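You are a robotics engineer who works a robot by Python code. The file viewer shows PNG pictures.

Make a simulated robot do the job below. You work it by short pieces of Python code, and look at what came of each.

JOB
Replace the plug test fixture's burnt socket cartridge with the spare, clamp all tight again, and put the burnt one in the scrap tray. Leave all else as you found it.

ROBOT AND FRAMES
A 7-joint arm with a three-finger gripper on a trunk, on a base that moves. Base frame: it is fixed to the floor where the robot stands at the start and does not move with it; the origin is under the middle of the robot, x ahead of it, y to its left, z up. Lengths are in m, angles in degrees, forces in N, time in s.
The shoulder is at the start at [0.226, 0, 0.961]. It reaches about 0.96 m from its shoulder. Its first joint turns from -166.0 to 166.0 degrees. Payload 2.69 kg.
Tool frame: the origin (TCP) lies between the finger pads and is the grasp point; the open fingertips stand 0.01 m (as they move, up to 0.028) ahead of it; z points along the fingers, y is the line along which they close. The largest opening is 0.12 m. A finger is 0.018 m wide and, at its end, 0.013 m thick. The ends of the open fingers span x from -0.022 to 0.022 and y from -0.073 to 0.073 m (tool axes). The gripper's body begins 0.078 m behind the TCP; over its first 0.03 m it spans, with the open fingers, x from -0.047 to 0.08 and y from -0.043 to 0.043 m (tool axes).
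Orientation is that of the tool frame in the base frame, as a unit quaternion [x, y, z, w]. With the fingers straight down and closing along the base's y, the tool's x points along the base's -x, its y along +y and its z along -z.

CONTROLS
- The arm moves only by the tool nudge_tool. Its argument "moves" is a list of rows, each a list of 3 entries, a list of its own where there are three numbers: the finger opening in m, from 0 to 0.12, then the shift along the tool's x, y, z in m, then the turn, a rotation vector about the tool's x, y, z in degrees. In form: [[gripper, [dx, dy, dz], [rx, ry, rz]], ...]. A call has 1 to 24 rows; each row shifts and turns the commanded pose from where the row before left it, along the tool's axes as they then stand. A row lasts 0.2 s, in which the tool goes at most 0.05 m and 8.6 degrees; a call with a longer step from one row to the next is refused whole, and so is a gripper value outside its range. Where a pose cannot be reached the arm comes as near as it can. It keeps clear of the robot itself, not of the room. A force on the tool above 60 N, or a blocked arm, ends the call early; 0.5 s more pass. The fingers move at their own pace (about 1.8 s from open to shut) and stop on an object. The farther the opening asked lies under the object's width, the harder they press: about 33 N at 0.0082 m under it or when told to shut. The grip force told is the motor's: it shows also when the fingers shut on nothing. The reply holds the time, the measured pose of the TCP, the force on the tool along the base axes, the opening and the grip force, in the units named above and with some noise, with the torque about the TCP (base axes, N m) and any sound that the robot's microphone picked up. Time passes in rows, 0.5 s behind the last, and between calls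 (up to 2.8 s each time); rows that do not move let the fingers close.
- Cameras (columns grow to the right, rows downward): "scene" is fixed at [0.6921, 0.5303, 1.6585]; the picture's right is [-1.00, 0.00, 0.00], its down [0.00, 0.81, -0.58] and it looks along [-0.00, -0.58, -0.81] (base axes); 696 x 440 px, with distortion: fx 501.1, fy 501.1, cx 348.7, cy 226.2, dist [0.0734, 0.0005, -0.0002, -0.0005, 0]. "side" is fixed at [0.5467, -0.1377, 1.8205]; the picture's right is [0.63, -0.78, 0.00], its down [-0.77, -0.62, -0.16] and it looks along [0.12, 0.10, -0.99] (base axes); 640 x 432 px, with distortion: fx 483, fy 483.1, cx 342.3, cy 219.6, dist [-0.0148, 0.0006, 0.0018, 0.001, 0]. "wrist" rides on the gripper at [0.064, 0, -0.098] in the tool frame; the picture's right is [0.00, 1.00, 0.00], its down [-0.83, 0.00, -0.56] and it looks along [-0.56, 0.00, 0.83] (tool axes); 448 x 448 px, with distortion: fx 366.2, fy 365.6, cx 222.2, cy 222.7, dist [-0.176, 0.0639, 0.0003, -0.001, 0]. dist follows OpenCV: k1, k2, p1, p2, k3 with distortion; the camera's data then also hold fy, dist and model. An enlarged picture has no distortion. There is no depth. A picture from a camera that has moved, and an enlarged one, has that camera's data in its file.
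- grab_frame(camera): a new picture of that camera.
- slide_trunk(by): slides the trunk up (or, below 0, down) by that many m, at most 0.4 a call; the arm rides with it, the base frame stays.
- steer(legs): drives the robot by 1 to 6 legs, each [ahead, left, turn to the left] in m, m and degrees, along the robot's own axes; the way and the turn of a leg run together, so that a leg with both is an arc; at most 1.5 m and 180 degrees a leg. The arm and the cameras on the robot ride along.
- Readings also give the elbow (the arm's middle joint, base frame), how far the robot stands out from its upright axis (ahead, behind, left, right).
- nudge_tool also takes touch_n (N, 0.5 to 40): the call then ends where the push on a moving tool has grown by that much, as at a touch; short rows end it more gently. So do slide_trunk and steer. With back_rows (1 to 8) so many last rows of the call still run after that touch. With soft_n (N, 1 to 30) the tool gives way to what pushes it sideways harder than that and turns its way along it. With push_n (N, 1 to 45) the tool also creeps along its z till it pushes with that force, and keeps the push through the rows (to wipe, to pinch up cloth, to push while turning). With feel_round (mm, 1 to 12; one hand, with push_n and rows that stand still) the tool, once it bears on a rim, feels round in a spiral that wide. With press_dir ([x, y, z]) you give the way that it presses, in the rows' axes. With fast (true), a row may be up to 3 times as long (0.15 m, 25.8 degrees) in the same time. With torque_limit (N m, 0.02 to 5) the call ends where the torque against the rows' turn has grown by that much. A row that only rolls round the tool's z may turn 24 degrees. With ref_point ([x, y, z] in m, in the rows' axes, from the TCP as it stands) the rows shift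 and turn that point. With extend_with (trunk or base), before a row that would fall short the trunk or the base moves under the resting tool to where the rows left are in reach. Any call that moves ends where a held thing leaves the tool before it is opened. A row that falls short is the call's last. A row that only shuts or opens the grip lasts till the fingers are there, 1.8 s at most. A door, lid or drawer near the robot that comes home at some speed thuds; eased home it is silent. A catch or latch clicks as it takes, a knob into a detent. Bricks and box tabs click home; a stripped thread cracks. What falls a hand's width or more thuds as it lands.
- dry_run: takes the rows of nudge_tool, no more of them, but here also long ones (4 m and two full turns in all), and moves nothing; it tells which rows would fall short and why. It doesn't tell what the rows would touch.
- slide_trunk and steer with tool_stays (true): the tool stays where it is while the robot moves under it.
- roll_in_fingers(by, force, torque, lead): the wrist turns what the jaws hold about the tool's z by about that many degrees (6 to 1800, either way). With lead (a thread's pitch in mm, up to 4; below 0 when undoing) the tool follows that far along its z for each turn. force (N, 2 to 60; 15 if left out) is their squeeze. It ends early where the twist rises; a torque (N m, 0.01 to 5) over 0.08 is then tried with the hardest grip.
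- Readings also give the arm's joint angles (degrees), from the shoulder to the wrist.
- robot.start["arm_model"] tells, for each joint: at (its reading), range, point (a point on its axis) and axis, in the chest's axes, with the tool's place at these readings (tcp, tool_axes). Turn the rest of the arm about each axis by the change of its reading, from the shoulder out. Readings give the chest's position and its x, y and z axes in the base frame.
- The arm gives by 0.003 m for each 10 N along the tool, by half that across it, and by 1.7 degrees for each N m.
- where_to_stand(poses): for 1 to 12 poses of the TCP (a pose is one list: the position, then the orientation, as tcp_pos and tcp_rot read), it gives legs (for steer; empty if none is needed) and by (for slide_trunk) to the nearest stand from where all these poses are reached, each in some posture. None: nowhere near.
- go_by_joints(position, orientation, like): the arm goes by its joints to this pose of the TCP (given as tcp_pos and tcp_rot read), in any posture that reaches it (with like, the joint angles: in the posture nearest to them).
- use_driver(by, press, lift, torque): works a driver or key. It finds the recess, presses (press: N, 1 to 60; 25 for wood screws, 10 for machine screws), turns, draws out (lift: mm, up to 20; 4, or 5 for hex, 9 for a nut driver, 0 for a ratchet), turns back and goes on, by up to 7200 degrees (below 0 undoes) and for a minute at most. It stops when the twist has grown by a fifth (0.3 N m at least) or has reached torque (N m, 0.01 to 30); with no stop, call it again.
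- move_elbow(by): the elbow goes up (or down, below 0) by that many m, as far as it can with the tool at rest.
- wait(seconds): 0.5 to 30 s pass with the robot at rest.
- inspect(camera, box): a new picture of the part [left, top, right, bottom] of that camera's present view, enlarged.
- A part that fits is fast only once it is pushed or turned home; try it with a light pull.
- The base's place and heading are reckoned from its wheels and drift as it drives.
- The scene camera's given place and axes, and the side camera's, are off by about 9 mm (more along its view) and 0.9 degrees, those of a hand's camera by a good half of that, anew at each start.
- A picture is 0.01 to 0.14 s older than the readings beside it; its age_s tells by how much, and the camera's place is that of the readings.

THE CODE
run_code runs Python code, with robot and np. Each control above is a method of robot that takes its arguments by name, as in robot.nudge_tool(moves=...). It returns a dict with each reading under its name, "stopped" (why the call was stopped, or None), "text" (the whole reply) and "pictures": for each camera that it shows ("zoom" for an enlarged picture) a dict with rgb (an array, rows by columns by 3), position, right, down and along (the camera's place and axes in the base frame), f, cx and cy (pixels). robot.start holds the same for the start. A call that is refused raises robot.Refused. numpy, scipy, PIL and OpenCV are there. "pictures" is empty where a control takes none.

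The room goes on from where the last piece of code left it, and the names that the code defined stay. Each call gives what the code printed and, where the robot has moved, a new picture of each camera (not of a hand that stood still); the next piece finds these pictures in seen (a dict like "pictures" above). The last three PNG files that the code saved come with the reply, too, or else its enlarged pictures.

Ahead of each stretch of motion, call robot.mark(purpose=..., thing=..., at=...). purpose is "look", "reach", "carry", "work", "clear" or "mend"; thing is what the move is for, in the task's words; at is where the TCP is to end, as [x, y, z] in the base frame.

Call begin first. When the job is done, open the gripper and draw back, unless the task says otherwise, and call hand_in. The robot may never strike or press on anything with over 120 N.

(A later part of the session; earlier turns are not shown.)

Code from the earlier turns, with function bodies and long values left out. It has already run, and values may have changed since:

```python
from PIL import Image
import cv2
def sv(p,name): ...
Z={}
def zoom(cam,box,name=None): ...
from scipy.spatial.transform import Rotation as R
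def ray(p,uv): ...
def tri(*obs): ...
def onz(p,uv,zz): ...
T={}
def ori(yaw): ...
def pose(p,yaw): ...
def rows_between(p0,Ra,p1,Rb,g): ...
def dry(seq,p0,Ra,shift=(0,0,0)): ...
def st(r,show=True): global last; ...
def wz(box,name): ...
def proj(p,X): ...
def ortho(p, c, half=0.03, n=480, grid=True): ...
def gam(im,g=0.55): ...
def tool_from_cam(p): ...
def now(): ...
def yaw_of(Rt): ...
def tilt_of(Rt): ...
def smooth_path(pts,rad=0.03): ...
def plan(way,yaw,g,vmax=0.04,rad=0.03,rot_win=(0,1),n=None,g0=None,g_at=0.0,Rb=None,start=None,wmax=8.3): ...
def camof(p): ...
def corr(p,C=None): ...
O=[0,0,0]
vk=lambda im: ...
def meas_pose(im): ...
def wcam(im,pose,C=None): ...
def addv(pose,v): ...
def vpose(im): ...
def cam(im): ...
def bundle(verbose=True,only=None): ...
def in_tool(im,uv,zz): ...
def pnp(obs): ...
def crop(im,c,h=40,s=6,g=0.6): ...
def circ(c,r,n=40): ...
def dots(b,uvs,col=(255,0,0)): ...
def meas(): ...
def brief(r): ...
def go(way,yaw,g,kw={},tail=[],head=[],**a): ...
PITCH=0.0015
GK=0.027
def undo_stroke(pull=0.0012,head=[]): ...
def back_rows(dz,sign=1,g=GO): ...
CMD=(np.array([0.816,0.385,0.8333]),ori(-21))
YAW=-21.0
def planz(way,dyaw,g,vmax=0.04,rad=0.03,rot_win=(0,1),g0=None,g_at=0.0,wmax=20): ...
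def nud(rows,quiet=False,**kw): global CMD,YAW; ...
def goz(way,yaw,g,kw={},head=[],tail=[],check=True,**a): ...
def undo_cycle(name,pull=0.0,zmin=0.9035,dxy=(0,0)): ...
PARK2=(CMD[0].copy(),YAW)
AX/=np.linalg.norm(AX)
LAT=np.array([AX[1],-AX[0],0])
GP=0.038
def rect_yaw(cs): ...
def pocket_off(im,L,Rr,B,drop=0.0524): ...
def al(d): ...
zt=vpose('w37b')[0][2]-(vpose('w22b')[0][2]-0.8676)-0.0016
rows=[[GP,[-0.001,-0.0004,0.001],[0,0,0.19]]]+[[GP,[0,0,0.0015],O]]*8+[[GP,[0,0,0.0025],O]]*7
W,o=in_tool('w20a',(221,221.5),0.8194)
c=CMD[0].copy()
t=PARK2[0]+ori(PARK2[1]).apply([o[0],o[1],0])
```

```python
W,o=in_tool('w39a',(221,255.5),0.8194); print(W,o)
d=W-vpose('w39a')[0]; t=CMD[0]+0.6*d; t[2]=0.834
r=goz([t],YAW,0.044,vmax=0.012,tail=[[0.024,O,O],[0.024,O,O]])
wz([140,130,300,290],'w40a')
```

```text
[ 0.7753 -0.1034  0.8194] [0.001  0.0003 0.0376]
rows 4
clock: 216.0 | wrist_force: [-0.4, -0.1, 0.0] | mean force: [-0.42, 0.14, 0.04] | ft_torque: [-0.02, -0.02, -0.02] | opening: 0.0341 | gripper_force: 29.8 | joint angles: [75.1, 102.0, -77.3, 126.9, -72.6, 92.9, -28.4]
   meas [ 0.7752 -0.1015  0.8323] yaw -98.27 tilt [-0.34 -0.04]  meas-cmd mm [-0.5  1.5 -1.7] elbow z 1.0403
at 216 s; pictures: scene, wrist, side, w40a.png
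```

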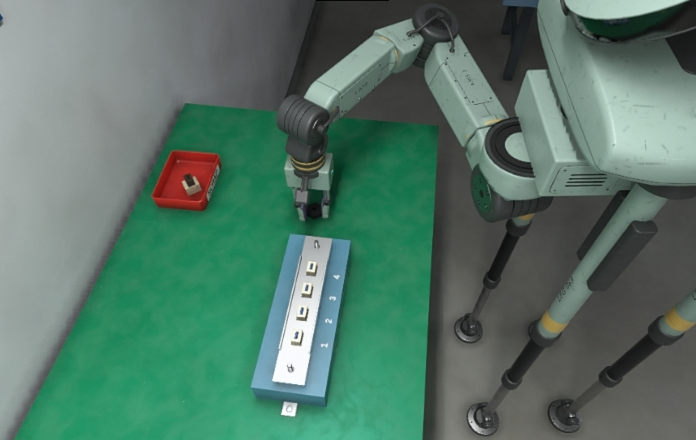

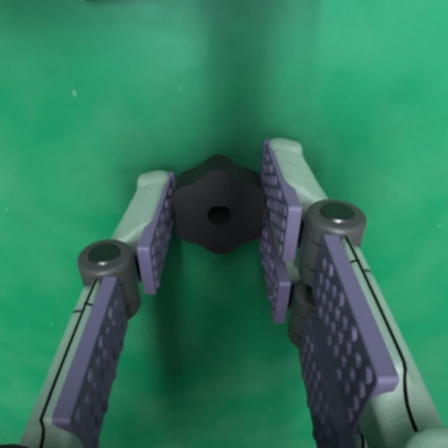

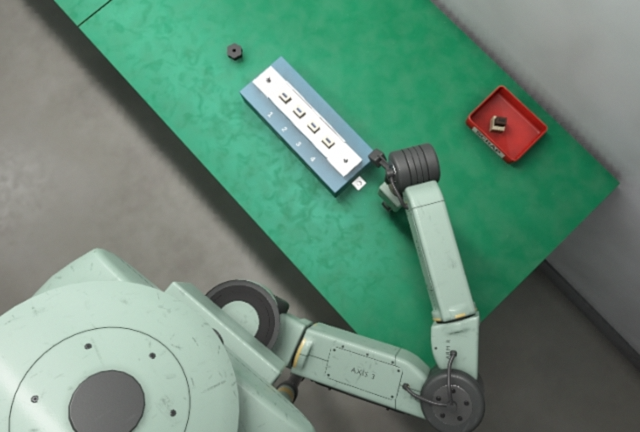

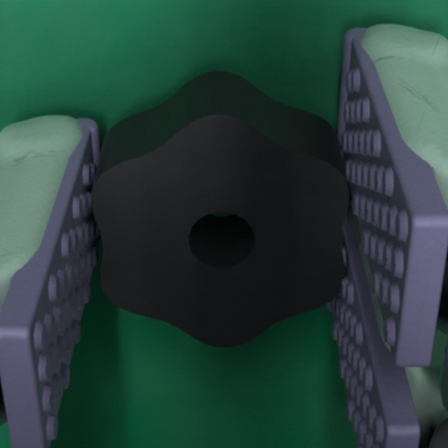

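```python
GK2=0.024
W,ko=in_tool('w40a',(222,239),0.8192); print(W,ko)
s2=T['s2'].copy()
t=s2-ori(-94.2).apply([ko[0],ko[1],0])-np.array([-0.0006,0.0013,0])
robot.mark(purpose='carry',thing='clamp knob, onto the stud at socket 4',at=[s2[0],s2[1],0.907])
c=CMD[0].copy()
r=goz([[c[0],c[1],0.945],[t[0],t[1],0.95],[t[0],t[1],0.9245]],-94.2,GK2,rad=[0.045,0.02],vmax=0.03,wmax=8.4,rot_win=(0.2,0.9))
wz([140,130,300,290],'w41k'); wz([70,0,370,300],'w41a'); wz([180,0,290,110],'w41b'); zoom('scene',[290,215,345,270],'sc_on2')
for k in ('box--','box+-','c4'): print(k,proj(cam('w41a'),T[k]))
```

```text
[ 0.7756 -0.102   0.8192] [-0.0004  0.0005  0.0131]
rows 11
clock: 218.6 | wrist_force: [0.6, -0.3, -0.2] | ft_torque: [0.0, -0.04, -0.02] | opening: 0.0341 | gripper_force: 29.9 | joint angles: [57.8, 110.9, -67.2, 122.7, -60.1, 96.3, -15.1]
   meas [0.7613 0.0233 0.9229] yaw -94.28 tilt [0.02 0.12]  meas-cmd mm [-1.5  0.9 -1.6] elbow z 1.0994
box-- [ 65.3282 303.5123]
box+- [370.8543 322.689 ]
c4 [241.4732  84.3341]
at 219 s; pictures: scene, wrist, side, w41a.png, w41b.png, sc_on2.png
```

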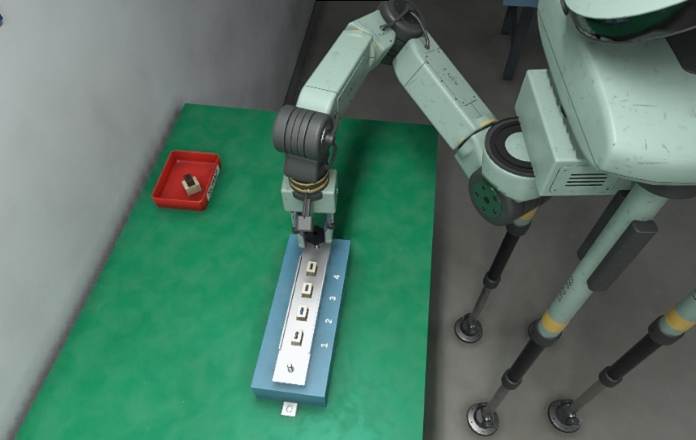

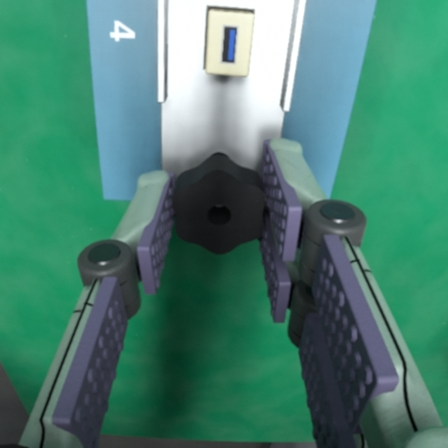

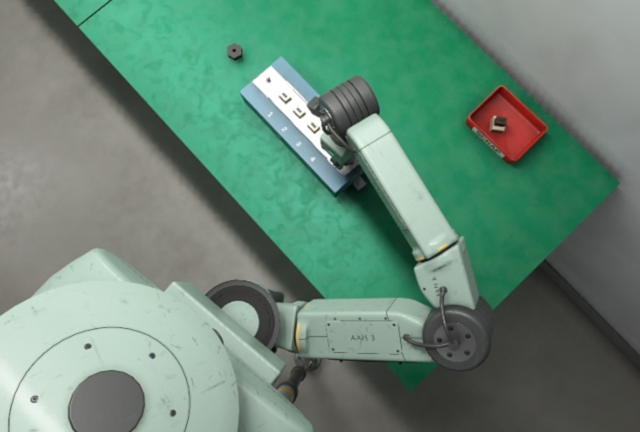

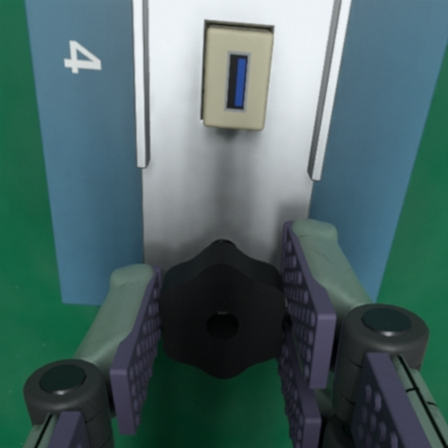

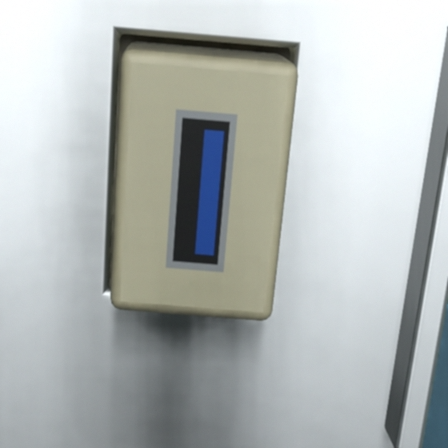

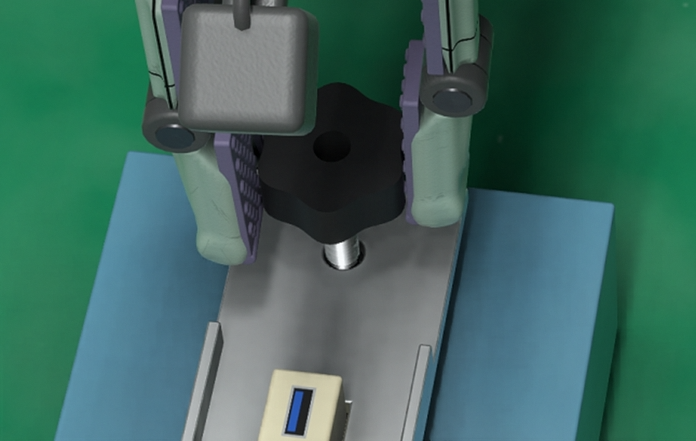

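```python
c4n=onz(cam('sc_on2'),(298.5,411),0.8815); print(c4n,T['c4'],onz(cam('sd_open3'),(441,321),0.8815))
p,Rt=pnp([('box--','w41a',(61.5,303)),(c4n,'w41b',(202,191))])
kt=p+Rt.apply(ko); kb=p+Rt.apply(ko+[0,0,0.02]); print('knob top',kt,'need',(s2-kb)*1000)
print('scene',onz(cam('sc_on2'),(331.5,146),kt[2]),(s2-onz(cam('sc_on2'),(331.5,146),kt[2]))*1000)
```

```text
[0.77   0.0753 0.8815] [0.7703 0.075  0.8813] [0.7704 0.0752 0.8815]
pnp [0.7619 0.0229 0.9226] yaw -94.21 [0.1234 0.0979] corr [ 0.61 -0.35 -0.22] res [ 1.3  0.  -0.1  0. ]
knob top [0.7625 0.0225 0.9096] need [ 0.2204  0.7411 -3.9992]
scene [0.7624 0.0224 0.9096] [  0.3513   0.8357 -23.9991]
at 219 s; pictures: none, as the robot has not moved
```

```python
d=CMD[1].inv().apply([0.0002,0.0006,-0.001])
r=nud([[GK2,d,O]]+[[GK2,[0,0,0.0015],O]]*3+[[GK2,[0,0,0.002],O]]*8,touch_n=4)
wz([140,130,300,290],'w42k'); zoom('scene',[290,215,345,270],'sc_on2b')
```

```text
clock: 220.0 | wrist_force: [-0.3, -1.3, 1.5] | ft_torque: [0.0, -0.01, 0.01] | opening: 0.0341 | gripper_force: 29.9 | joint angles: [57.8, 110.7, -67.6, 122.9, -60.4, 96.1, -15.1] | stopped in row 5: the force on the tool changed by as much as was asked; the commanded pose now lies on the row's line, as far along as the tool got
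   meas [0.7623 0.0239 0.9206] yaw -94.26 tilt [0.01 0.05]  meas-cmd mm [-0.8  0.9  0. ] elbow z 1.1003
at 220 s; pictures: scene, wrist, side, w42k.png, sc_on2b.png
```

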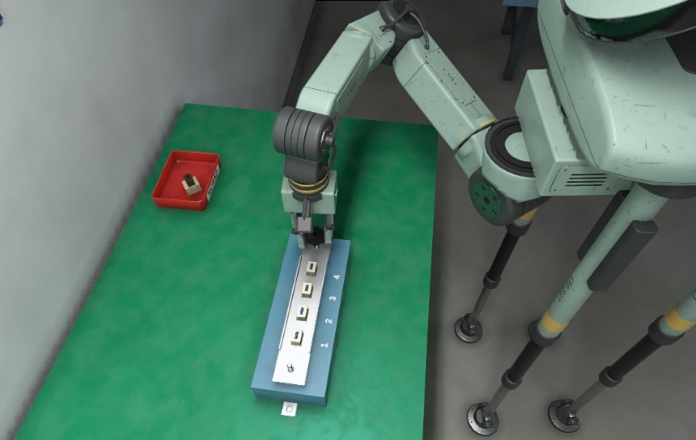

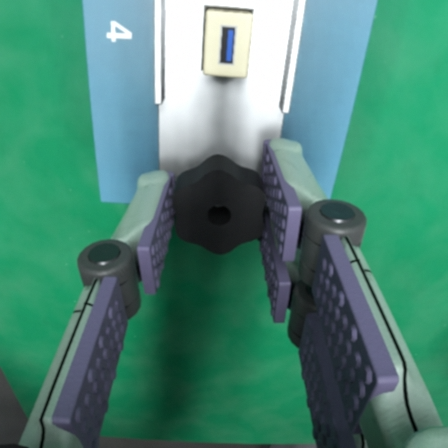

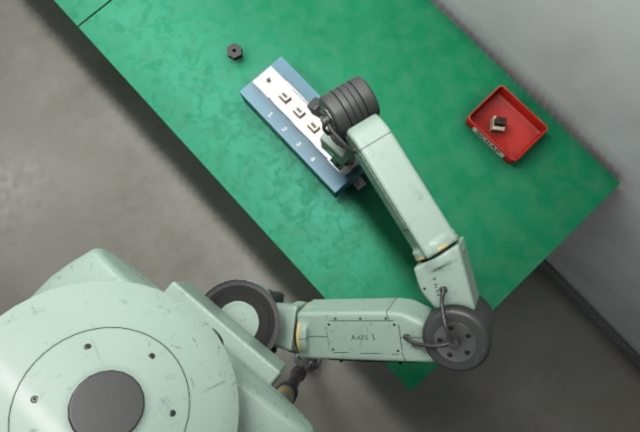

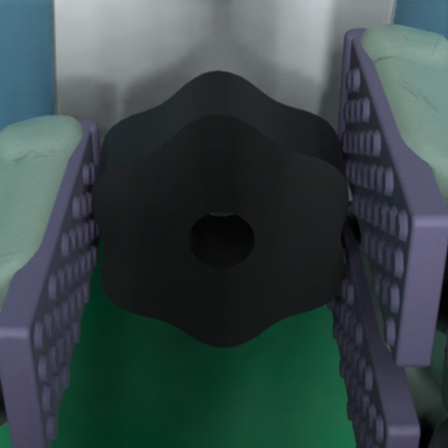

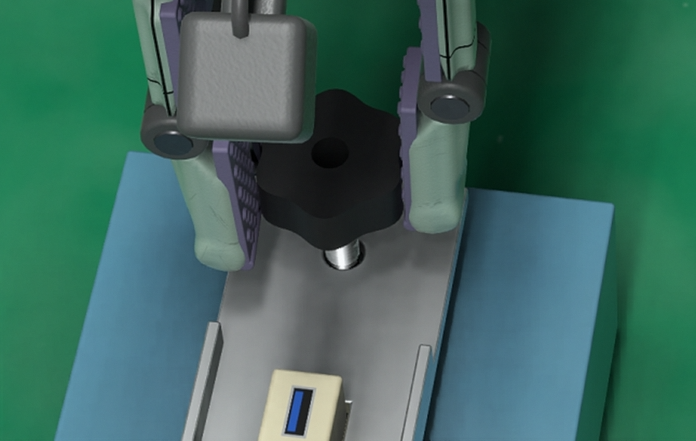

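```python
wz([70,0,370,300],'w42a'); wz([180,0,290,110],'w42b')
def track(a,b,uv,h=14,s=30):
    A=cv2.cvtColor(Z[a]['rgb'],cv2.COLOR_RGB2GRAY).astype(np.float32);B=cv2.cvtColor(Z[b]['rgb'],cv2.COLOR_RGB2GRAY).astype(np.float32)
    t=cv2.getRectSubPix(A,(2*h+1,2*h+1),tuple(map(float,uv))); w=cv2.getRectSubPix(B,(2*(h+s)+1,2*(h+s)+1),tuple(map(float,uv)))
    m=cv2.matchTemplate(w,t,cv2.TM_CCOEFF_NORMED); y,x=np.unravel_index(m[1:-1,1:-1].argmax(),m[1:-1,1:-1].shape); y+=1;x+=1
    f=lambda a,b,c:0.5*(a-c)/(a-2*b+c)
    return np.array([uv[0]+x-s+f(*m[y,x-1:x+2]),uv[1]+y-s+f(*m[y-1:y+2,x])]),float(m[y,x])
u1=track('w41a','w42a',(61.5,303)); u2=track('w41b','w42b',(202,191),h=90); u3=track('sc_on2','sc_on2b',(331.5,146),h=30); print(u1,u2,u3)
p,Rt=pnp([('box--','w42a',u1[0]),(c4n,'w42b',u2[0])])
kt=p+Rt.apply(ko); kb=p+Rt.apply(ko+[0,0,0.02]); print('knob top',kt,'need',(s2-kb)*1000)
print('scene',(s2-onz(cam('sc_on2b'),u3[0],kt[2]))*1000)
```

```text
(array([ 57.2789, 306.4088]), 0.9948574900627136) (array([195.272 , 193.4933]), 0.9815191626548767) (array([329.9353, 153.3011]), 0.9857999086380005)
pnp [0.7626 0.0229 0.9202] yaw -94.16 [0.135  0.0181] corr [ 0.37 -1.04 -0.38] res [ 1.8 -0.5 -0.3  0.4]
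knob top [0.7632 0.0224 0.9071] need [-0.5001  0.8503 -1.5626]
scene [ -0.1613   0.5167 -21.5625]
at 220 s; pictures: w42a.png, w42b.png
```

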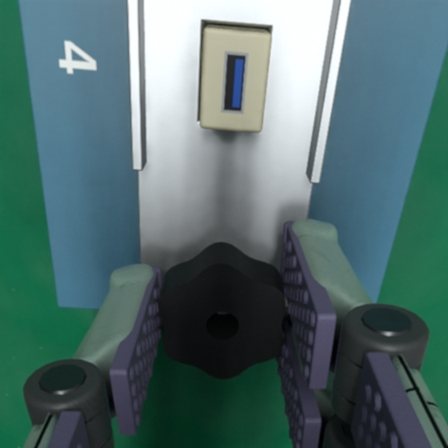

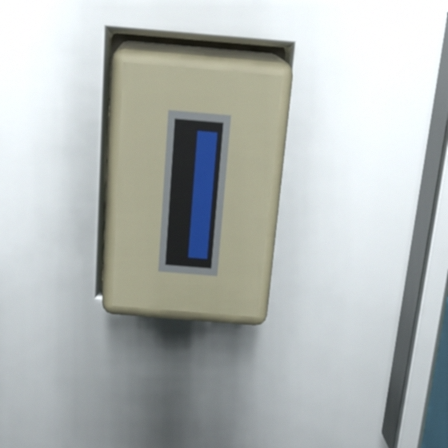

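```python
d=CMD[1].inv().apply([-0.0004,0.0006,0.0004])
r=nud([[GK2,d,O]])
r=st(robot.nudge_tool(moves=[[GK2,O,O]]*10,push_n=5,feel_round=3),False); brief(r)
wz([140,130,300,290],'w43k'); zoom('scene',[290,215,345,270],'sc_on2c'); wz([70,0,370,300],'w43a')
```

```text
clock: 220.5 | wrist_force: [-0.5, -0.5, 0.2] | ft_torque: [0.04, 0.01, -0.02] | opening: 0.0341 | gripper_force: 30.2 | joint angles: [57.6, 110.8, -67.7, 122.9, -60.4, 96.0, -15.0]
   meas [0.7621 0.024  0.9199] yaw -94.20 tilt [0.06 0.05]  meas-cmd mm [-0.5  0.4 -1.1] elbow z 1.0989
clock: 225.9 | wrist_force: [-0.5, 1.0, 0.1] | mean force: [-0.58, 0.24, 3.13] | ft_torque: [0.05, -0.03, 0.01] | opening: 0.0341 | gripper_force: 29.6 | joint angles: [57.9, 109.8, -68.7, 124.2, -61.7, 94.6, -14.6] | the tool went since the first touch: [-0.0001, -0.0003, 0.0] | stopped in row 10: it sank and bears again, or is held from two sides; the commanded pose is now the measured one
   meas [0.7625 0.0253 0.9079] yaw -94.23 tilt [0.25 0.6 ]  meas-cmd mm [ -0.2   1.7 -13. ] elbow z 1.0901
at 226 s; pictures: scene, wrist, side, w43k.png, sc_on2c.png, w43a.png
```

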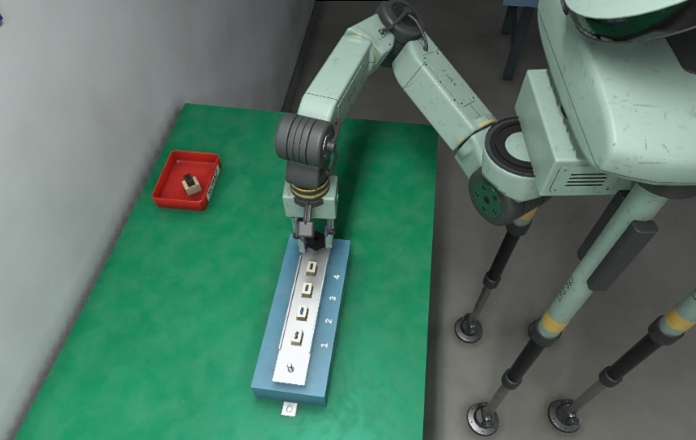

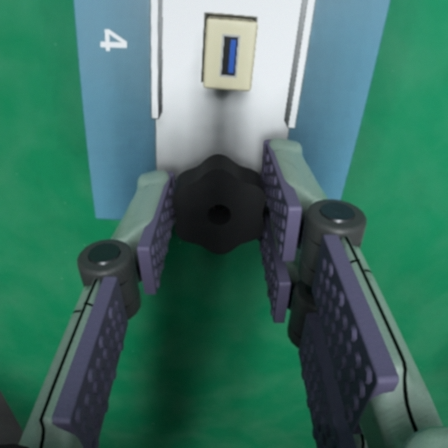

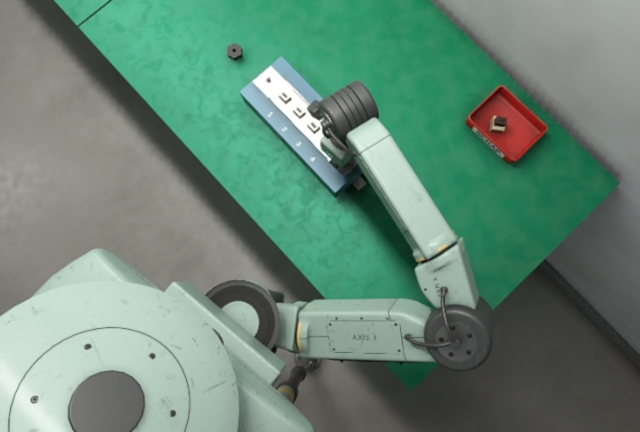

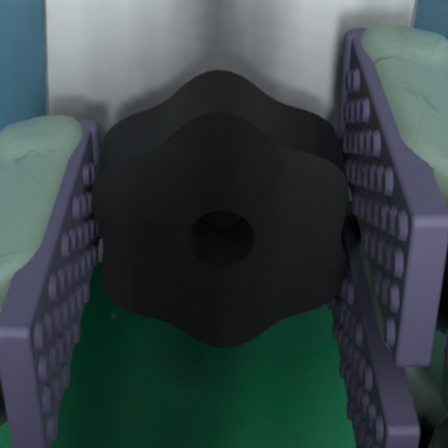

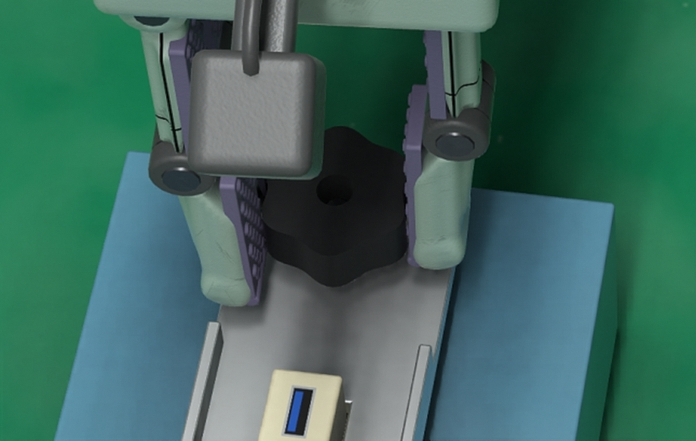

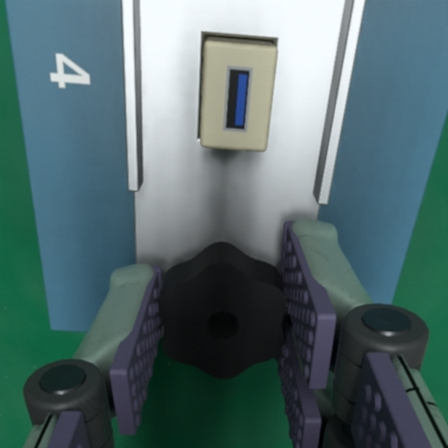

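```python
p,Rt=pnp([('box--','w43a',(50.5,331)),(c4n,'w43a',(237.5,99))])
pm,Rm=meas(); CMD=((p+pm)/2,R.from_rotvec((Rm*Rt.inv()).as_rotvec()/2)*Rt); YAW=yaw_of(CMD[1])
A2=np.array([0.7624,0.0238])
robot.mark(purpose='work',thing='clamp knob at socket 4 (screw on)',at=[A2[0],A2[1],0.903])
def bore():
    return gam(cv2.resize(zoom('wrist',[189,180,249,240])['rgb'],(224,224)),0.45)
ims=[bore()]
z0=CMD[0][2]
rows=[rows_between(*CMD,[A2[0],A2[1],z0-0.002],ori(-94.2),GK2)]+[[GK2,[0,0,PITCH/16],[0,0,22.5]]]*8
r=nud(rows,torque_limit=0.3)
ims.append(bore()); wz([140,130,300,290],'w44k')
Image.fromarray(np.hstack(ims)).save('o.png')
```

```text
pnp [0.7623 0.0246 0.9076] yaw -94.23 [0.3203 0.6297] corr [-0.12 -0.69 -0.36] res [ 0.6 -1.  -0.5  1. ]
clock: 228.6 | wrist_force: [4.0, -0.2, 5.2] | ft_torque: [0.01, 0.0, 0.01] | opening: 0.0341 | gripper_force: 30.3 | joint angles: [58.6, 112.5, -70.2, 124.0, -60.6, 92.9, 164.2]
   meas [0.7628 0.0226 0.9064] yaw 85.73 tilt [ 0.13 -0.23]  meas-cmd mm [ 0.4 -1.2  1.4] elbow z 1.1095
at 229 s; pictures: scene, wrist, side, w44k.png, o.png
```

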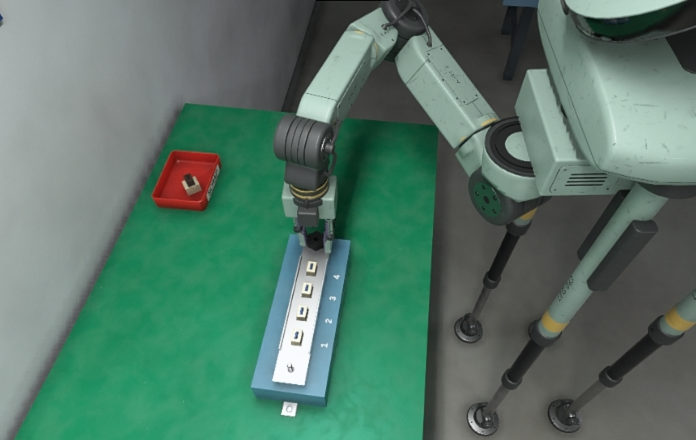

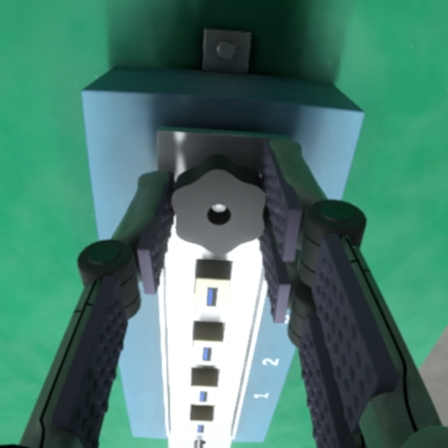

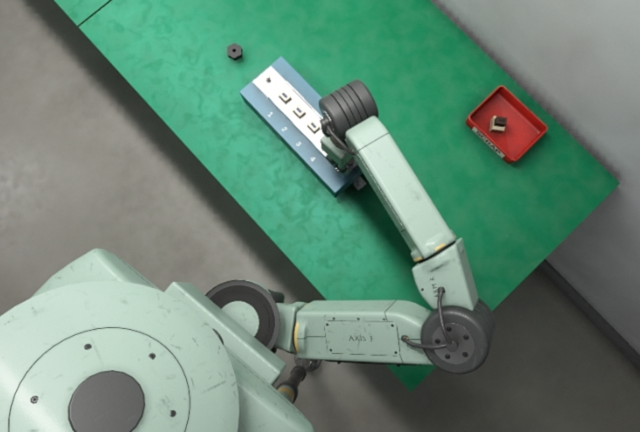

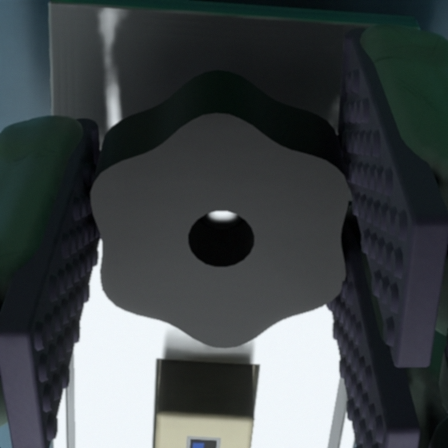

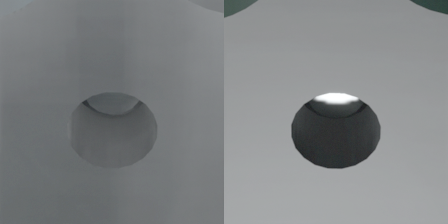

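```python
left={'k2':1440-180.0,'k1':1440.0}
def on_cycle(name,zmin=0.9035,limit=None,G=GK,step=22.5,span=180):
    zg=max(zmin,0.8878+PITCH*max(left[name],0)/360+0.0152)
    back=back_rows(CMD[0][2]-zg,-1)+[[G,O,O]]
    n=int(round(span/step)); fw=[[G,[0,0,PITCH*step/360],[0,0,step]]]*n
    if limit is None:
        y0=YAW+180; r=nud(back+fw)
    else:
        r=nud(back,quiet=True); y0=YAW
        r=nud(fw,torque_limit=limit)
    left[name]-=y0-YAW; print('   left',left[name])
    return r
ims=[]
for i in range(6):
    r=on_cycle('k2',limit=None if i<5 else 0.25); ims.append(bore())
    if r['stopped'] or np.linalg.norm(r['wrist_force'])>12 or abs(r['ft_torque'][2])>0.15: break
Image.fromarray(np.hstack(ims)).save('o.png')
```

```text
clock: 234.4 | wrist_force: [3.7, 3.6, 0.4] | ft_torque: [0.06, -0.02, -0.02] | opening: 0.0341 | gripper_force: 19.7 | joint angles: [59.3, 114.2, -70.8, 124.1, -59.6, 91.0, 163.6]
   meas [0.7637 0.0234 0.9083] yaw 85.42 tilt [0.16 0.05]  meas-cmd mm [ 1.3 -0.4  0.8] elbow z 1.117
   left 1080.0
clock: 239.8 | wrist_force: [3.5, 5.4, 0.2] | ft_torque: [0.2, 0.0, 0.01] | opening: 0.0341 | gripper_force: 22.3 | joint angles: [59.2, 113.9, -70.7, 124.0, -59.6, 91.1, 163.2]
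   meas [0.7628 0.0255 0.9072] yaw 85.88 tilt [-0.02  0.25]  meas-cmd mm [0.4 1.7 0.5] elbow z 1.1167
   left 900.0
clock: 245.3 | wrist_force: [2.3, 3.3, 0.0] | ft_torque: [0.02, -0.01, 0.02] | opening: 0.0341 | gripper_force: 19.1 | joint angles: [59.2, 113.7, -70.9, 124.2, -60.0, 91.2, 163.5]
   meas [0.7631 0.0241 0.9055] yaw 85.78 tilt [0.08 0.09]  meas-cmd mm [ 0.7  0.3 -0.5] elbow z 1.115
   left 720.0
clock: 250.6 | wrist_force: [2.0, 4.0, 0.3] | ft_torque: [0.13, -0.03, 0.02] | opening: 0.0341 | gripper_force: 19.7 | joint angles: [59.2, 113.9, -71.1, 124.2, -59.9, 90.9, 163.6]
   meas [0.7632 0.0243 0.9052] yaw 85.54 tilt [0.09 0.07]  meas-cmd mm [ 0.8  0.5 -0. ] elbow z 1.1191
   left 540.0
clock: 255.7 | wrist_force: [2.4, 2.1, 0.5] | ft_torque: [0.19, -0.04, 0.03] | opening: 0.0334 | gripper_force: 19.4 | joint angles: [59.1, 113.7, -71.0, 124.2, -60.1, 91.3, 163.7]
   meas [0.7634 0.0246 0.9035] yaw 85.60 tilt [ 0.01 -0.14]  meas-cmd mm [ 1.   0.8 -1. ] elbow z 1.1127
   left 360.0
clock: 261.2 | wrist_force: [2.2, 4.9, 0.3] | ft_torque: [0.09, -0.02, -0.01] | opening: 0.0338 | gripper_force: 19.1 | joint angles: [58.9, 113.2, -70.8, 124.3, -60.4, 91.5, 163.7]
   meas [0.7639 0.0252 0.9048] yaw 85.83 tilt [0.04 0.05]  meas-cmd mm [1.5 1.4 1.1] elbow z 1.1138
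   left 180.0
at 261 s; pictures: scene, wrist, side, o.png
```

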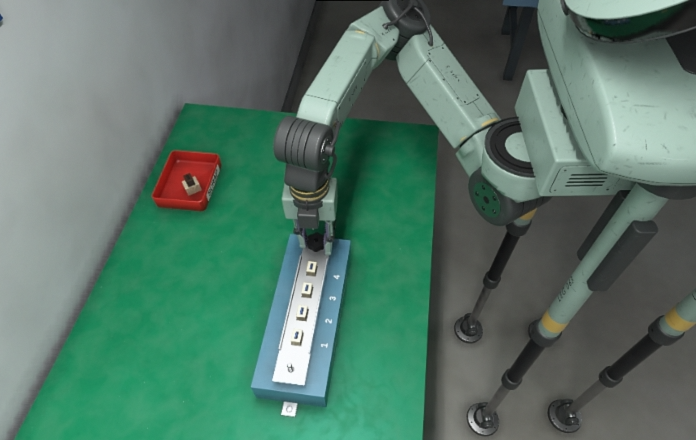

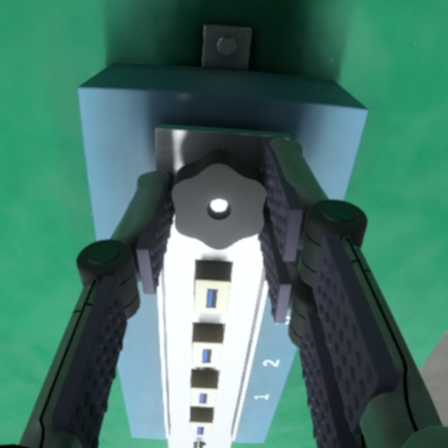

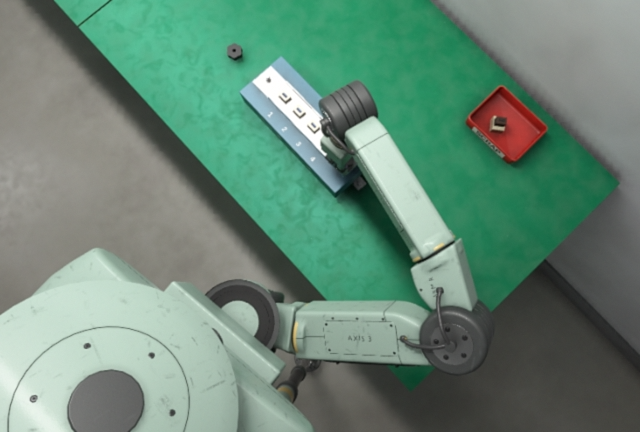

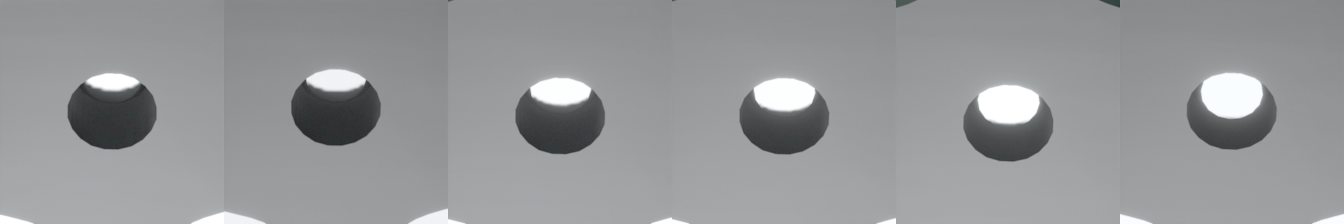

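```python
r=on_cycle('k2',limit=0.25,G=0.02,step=12)
wz([140,130,300,290],'w45k')
```

```text
clock: 268.4 | wrist_force: [4.5, 4.7, 3.3] | ft_torque: [0.25, 0.04, 0.06] | opening: 0.0338 | gripper_force: 32.8 | joint angles: [59.1, 113.3, -71.1, 124.3, -60.3, 91.0, 163.6]
   meas [0.7628 0.0243 0.9033] yaw 85.73 tilt [0.02 0.26]  meas-cmd mm [0.4 0.5 0.3] elbow z 1.1118
   left 0.0
at 268 s; pictures: scene, wrist, side, w45k.png
```

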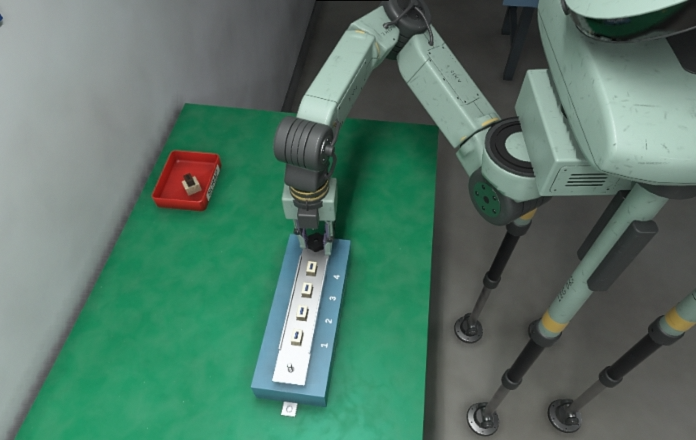

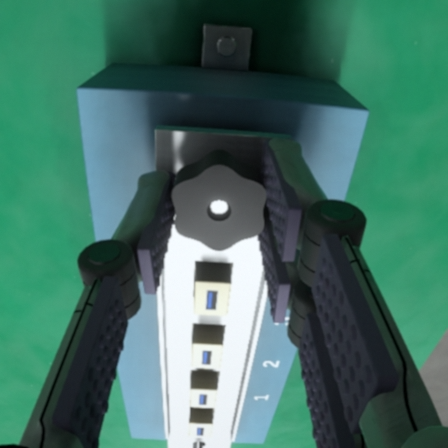

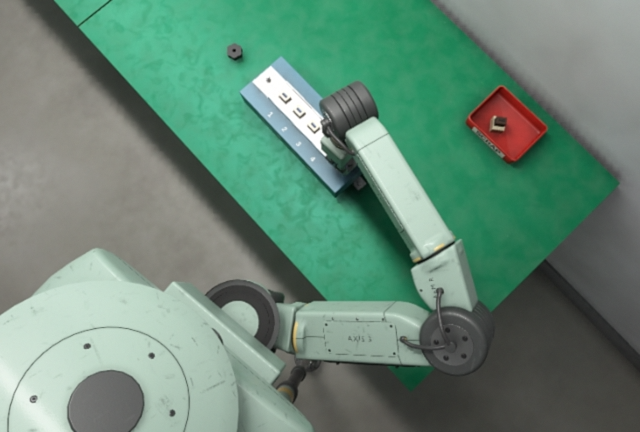

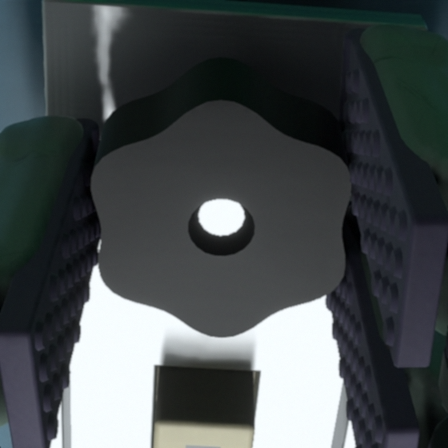

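```python
W,o=in_tool('w13a',(217.5,235.5),0.8192); print(W,o)
zoom('side',[215,35,255,69],'sd_pk1b'); print(track('sd_pk1','sd_pk1b',(309,197),h=60))
c=CMD[0].copy()
robot.mark(purpose='clear',thing='clamp knob at socket 4',at=[c[0],c[1],0.94])
r=nud([[0.046,O,O]],quiet=True)
t=W-np.array([-0.0006,0.0012,0])
robot.mark(purpose='reach',thing='clamp knob on the bench, socket 1 end',at=[W[0],W[1],0.834])
way=[[c[0],c[1],0.955],[t[0],t[1],0.955],[t[0],t[1],0.857]]
for y in (-81,-141):
    rows=planz(way,y-YAW,0.046,rad=[0.025,0.045],wmax=8.5); print(y,len(rows))
r=goz(way,-141,0.046,rad=[0.025,0.045],wmax=8.5,rot_win=(0.03,1))
wz([140,90,300,250],'w46a')
```

```text
[0.8161 0.3847 0.8192] [-0.0005 -0.      0.0141]
(array([309.0013, 197.0044]), 0.9994418621063232)
-81 26
-141 19
rows 19
clock: 273.8 | wrist_force: [0.8, 0.6, 0.0] | ft_torque: [0.01, 0.03, -0.01] | opening: 0.0458 | gripper_force: 0.1 | joint angles: [-5.9, 101.9, -84.5, 79.2, -79.1, 98.0, 47.1]
   meas [0.8157 0.3823 0.8555] yaw -140.93 tilt [-0.17 -0.53]  meas-cmd mm [-1.  -1.2 -1.5] elbow z 1.0364
at 274 s; pictures: scene, wrist, side, sd_pk1b.png, w46a.png
```

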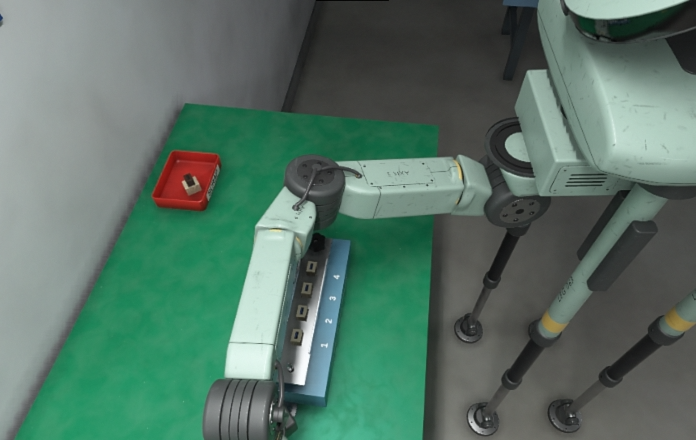

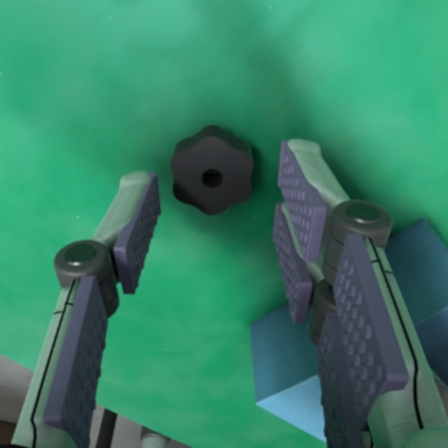

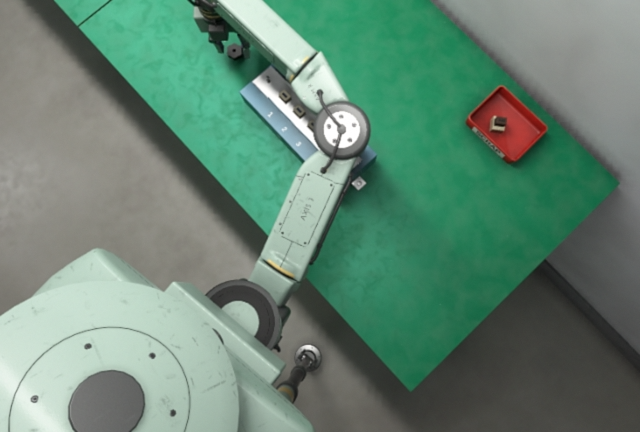

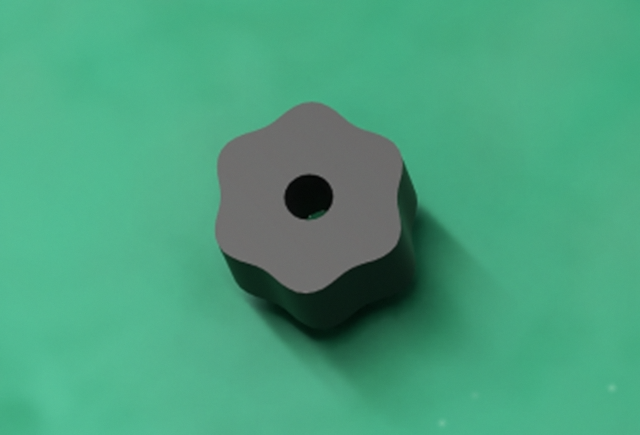

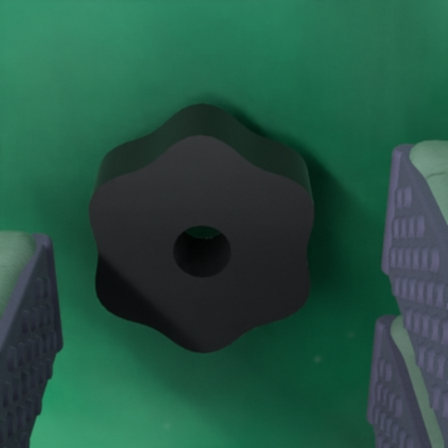

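```python
W,o=in_tool('w46a',(202,251.5),0.8192); print(W,o)
d=W-vpose('w46a')[0]; t=CMD[0]+d*[0.7,0.55,0]; t[2]=0.8345
r=goz([t],YAW,0.042,vmax=0.012)
wz([140,130,300,290],'w47a')
u=track('w13a','w47a',(217.5,235.5),h=50); print(u,in_tool('w47a',u[0],0.8192))
```

```text
[0.8158 0.3854 0.8192] [ 0.0023 -0.0025  0.0363]
rows 2
clock: 274.6 | wrist_force: [0.1, -0.6, 0.4] | ft_torque: [-0.01, -0.03, 0.0] | opening: 0.0417 | gripper_force: 0.0 | joint angles: [-5.9, 99.5, -85.0, 80.2, -81.3, 96.9, 47.8]
   meas [0.8163 0.3849 0.8329] yaw -140.91 tilt [-0.12 -0.51]  meas-cmd mm [-0.4 -0.4 -1.6] elbow z 1.0175
(array([215.5219, 223.3787]), 0.7871960401535034) (array([0.8173, 0.3859, 0.8192]), array([ 0.0016, -0.0003,  0.0137]))
at 275 s; pictures: scene, wrist, side, w47a.png
```

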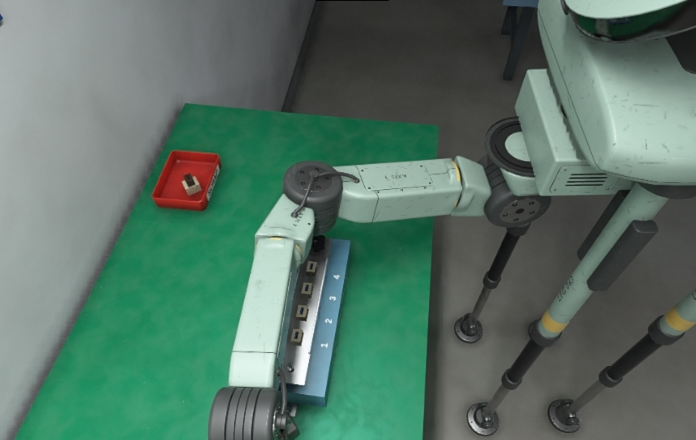

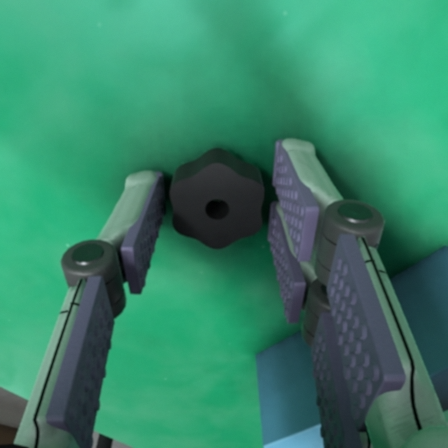

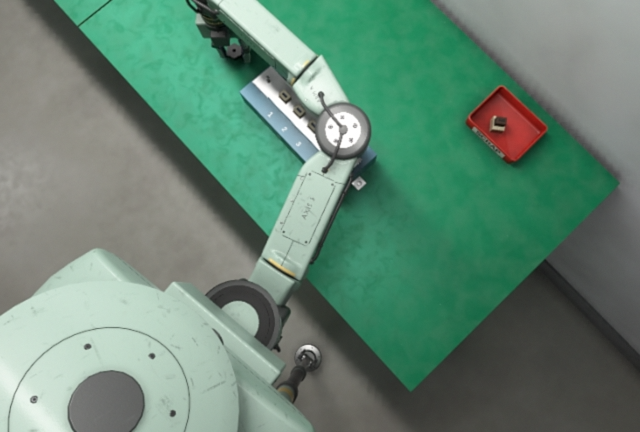

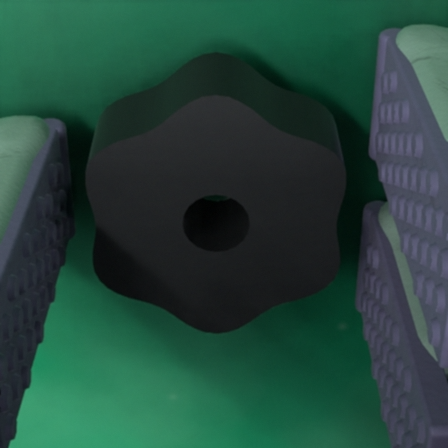

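```python
r=nud([[0.038,[0.0014,-0.0005,0],O],[GK2,O,O],[GK2,O,O]])
wz([140,130,300,290],'w48a')
u=track('w47a','w48a',(216,223),h=50); W,ko=in_tool('w48a',u[0],0.8192); print(u,W,ko)
s1=T['s1'].copy()
t=s1-ori(16).apply([ko[0],ko[1],0])
robot.mark(purpose='carry',thing='clamp knob, onto the stud at socket 1',at=[s1[0],s1[1],0.907])
c=CMD[0].copy()
if abs(r['opening']-0.034)<0.0012 and abs(ko[0])<0.0015:
    r=goz([[c[0],c[1],0.95],[t[0],t[1],0.952],[t[0],t[1],0.9255]],16,GK2,rad=[0.045,0.02],vmax=0.03,wmax=8.5,rot_win=(0.04,0.95))
    wz([140,130,300,290],'w49k'); wz([40,0,400,360],'w49a'); zoom('scene',[255,325,335,405],'sc_on1')
    for k in ('box-+','box++','c1','ts1','tb1','tb2'): print(k,proj(cam('w49a'),T[k]))
```

```text
clock: 275.9 | wrist_force: [0.1, -0.1, 0.7] | mean force: [-0.54, 0.44, 0.14] | ft_torque: [-0.02, 0.02, -0.01] | opening: 0.0338 | gripper_force: 29.5 | joint angles: [-6.1, 99.5, -85.1, 79.7, -81.4, 96.9, 47.5]
   meas [0.8172 0.3864 0.8322] yaw -140.93 tilt [-0.2  -0.44]  meas-cmd mm [-0.3 -0.1 -2.3] elbow z 1.0233
(array([222.329 , 235.4414]), 0.9707624316215515) [0.8176 0.3859 0.8192] [0.0001 0.0006 0.013 ]
rows 23
clock: 280.8 | wrist_force: [0.0, 0.1, -0.5] | ft_torque: [-0.01, -0.02, 0.03] | opening: 0.0338 | gripper_force: 29.3 | joint angles: [13.8, 106.8, -74.7, 97.6, -70.6, 102.7, -108.2]
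   meas [0.7966 0.2578 0.9249] yaw 16.20 tilt [-0.37 -0.4 ]  meas-cmd mm [-0.7  1.  -0.6] elbow z 1.0704
box-+ [361.9031  96.5779]
box++ [229.3637 320.1999]
c1 [ 84.171  171.7138]
ts1 [294.7839 196.0432]
tb1 [319.2939 183.4175]
tb2 [298.321  218.0855]
at 281 s; pictures: scene, wrist, side, w49k.png, w49a.png, sc_on1.png
```

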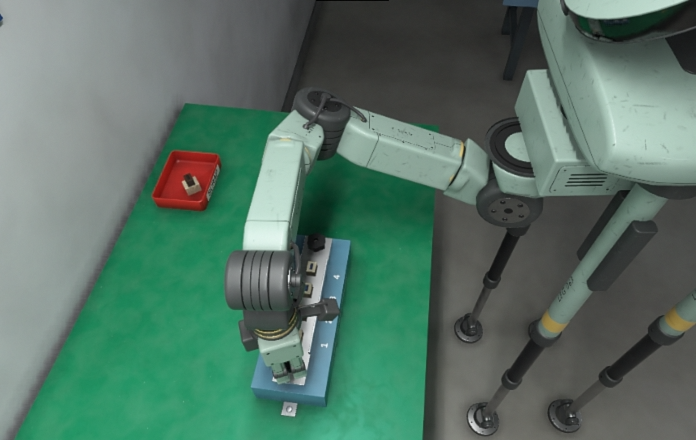

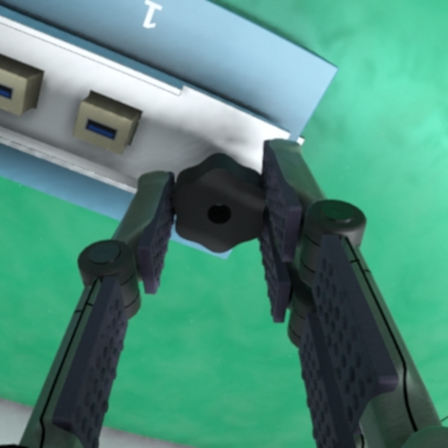

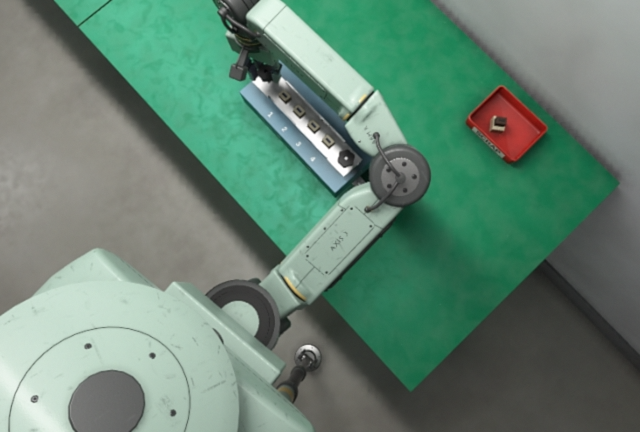

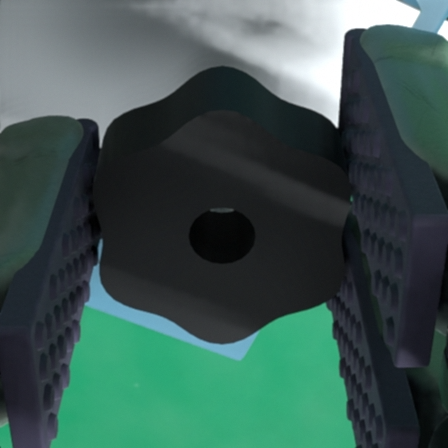

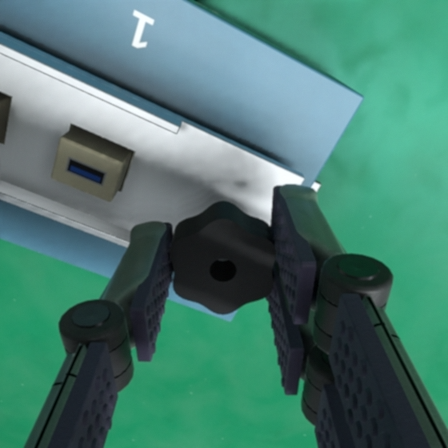

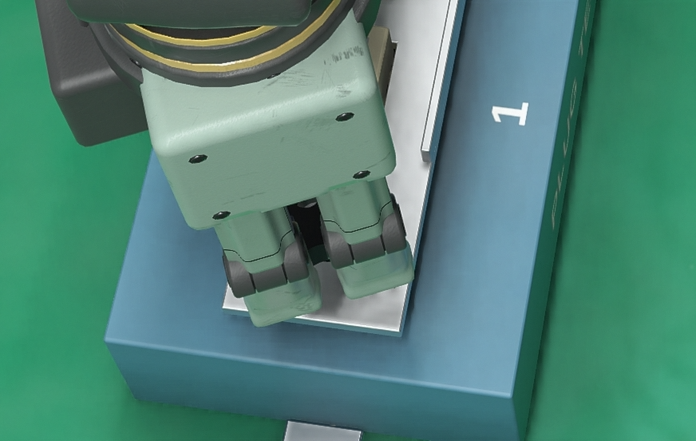

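```python
c1n=onz(cam('sd_open3'),(188,59),0.8815); print(c1n,T['c1'])
p,Rt=pnp([('box-+','w49a',(364,96)),('box++','w49k',(241,361.5)),(c1n,'w49a',(86,172))])
kt=p+Rt.apply(ko); kb=p+Rt.apply(ko+[0,0,0.02]); print('knob top',kt,'need',(s1-kb)*1000)
zoom('side',[245,55,290,95],'sd_on1'); print(proj(cam('sd_on1'),[*s1[:2],kt[2]]))
```

```text
[0.7893 0.2061 0.8815] [0.7896 0.2059 0.8814]
pnp [0.7967 0.2574 0.9243] yaw 16.14 [-0.44   -0.4806] corr [ 0.11 -0.48 -0.63] res [-0.3  1.1 -0.2 -1.  -0.1  0.1]
knob top [0.7963 0.2578 0.9112] need [ 0.8739 -0.2426 -5.8851]
[303.8892 176.8289]
at 281 s; pictures: sd_on1.png
```

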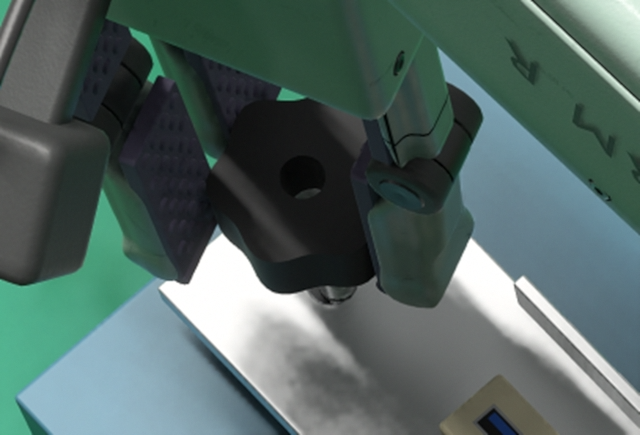

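```python
dR=R.from_rotvec(np.radians([0.3,-0.3,0]))
print('tilt change',tilt_of(dR*CMD[1]))
piv=CMD[0]+CMD[1].apply([0,0,0.033]); Rn=dR*CMD[1]; pn=piv+np.array([0.0005,-0.0001,-0.0025])-Rn.apply([0,0,0.033])
r=nud([rows_between(*CMD,pn,Rn,GK2)])
wz([140,130,300,290],'w50k'); wz([40,0,400,360],'w50a'); zoom('side',[245,55,290,95],'sd_on1b')
p,Rt=pnp([('box-+','w50a',track('w49a','w50a',(364,96))[0]),('box++','w50k',track('w49k','w50k',(241,361.5),h=10)[0]),(c1n,'w50a',track('w49a','w50a',(86,172),h=22)[0])])
kt=p+Rt.apply(ko); kb=p+Rt.apply(ko+[0,0,0.02]); print('knob top',kt,'need',(s1-kb)*1000)
u=track('sd_on1','sd_on1b',(302.5,177.5),h=40); print('side',u,(s1-onz(cam('sd_on1b'),u[0],kt[2]))*1000)
```

```text
tilt change [0.3 0.3]
clock: 281.3 | wrist_force: [-0.2, -0.7, -0.2] | ft_torque: [0.0, 0.0, 0.0] | opening: 0.0338 | gripper_force: 29.5 | joint angles: [14.5, 106.4, -74.6, 98.5, -71.2, 102.0, -108.1]
   meas [0.7974 0.256  0.9209] yaw 16.18 tilt [0.06 0.12]  meas-cmd mm [-0.2 -0.6 -2.1] elbow z 1.0681
pnp [0.7977 0.2558 0.9209] yaw 16.13 [0.043  0.1042] corr [ 0.33 -0.19 -0.01] res [ 0.3  0.9 -0.1 -0.4 -0.5  0.1]
knob top [0.7974 0.2563 0.9078] need [-0.4717  0.9974 -2.4805]
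side (array([313.0097, 185.1278]), 0.9599258303642273) [ -0.7856   0.9204 -22.4805]
at 281 s; pictures: scene, wrist, side, w50k.png, w50a.png, sd_on1b.png
```

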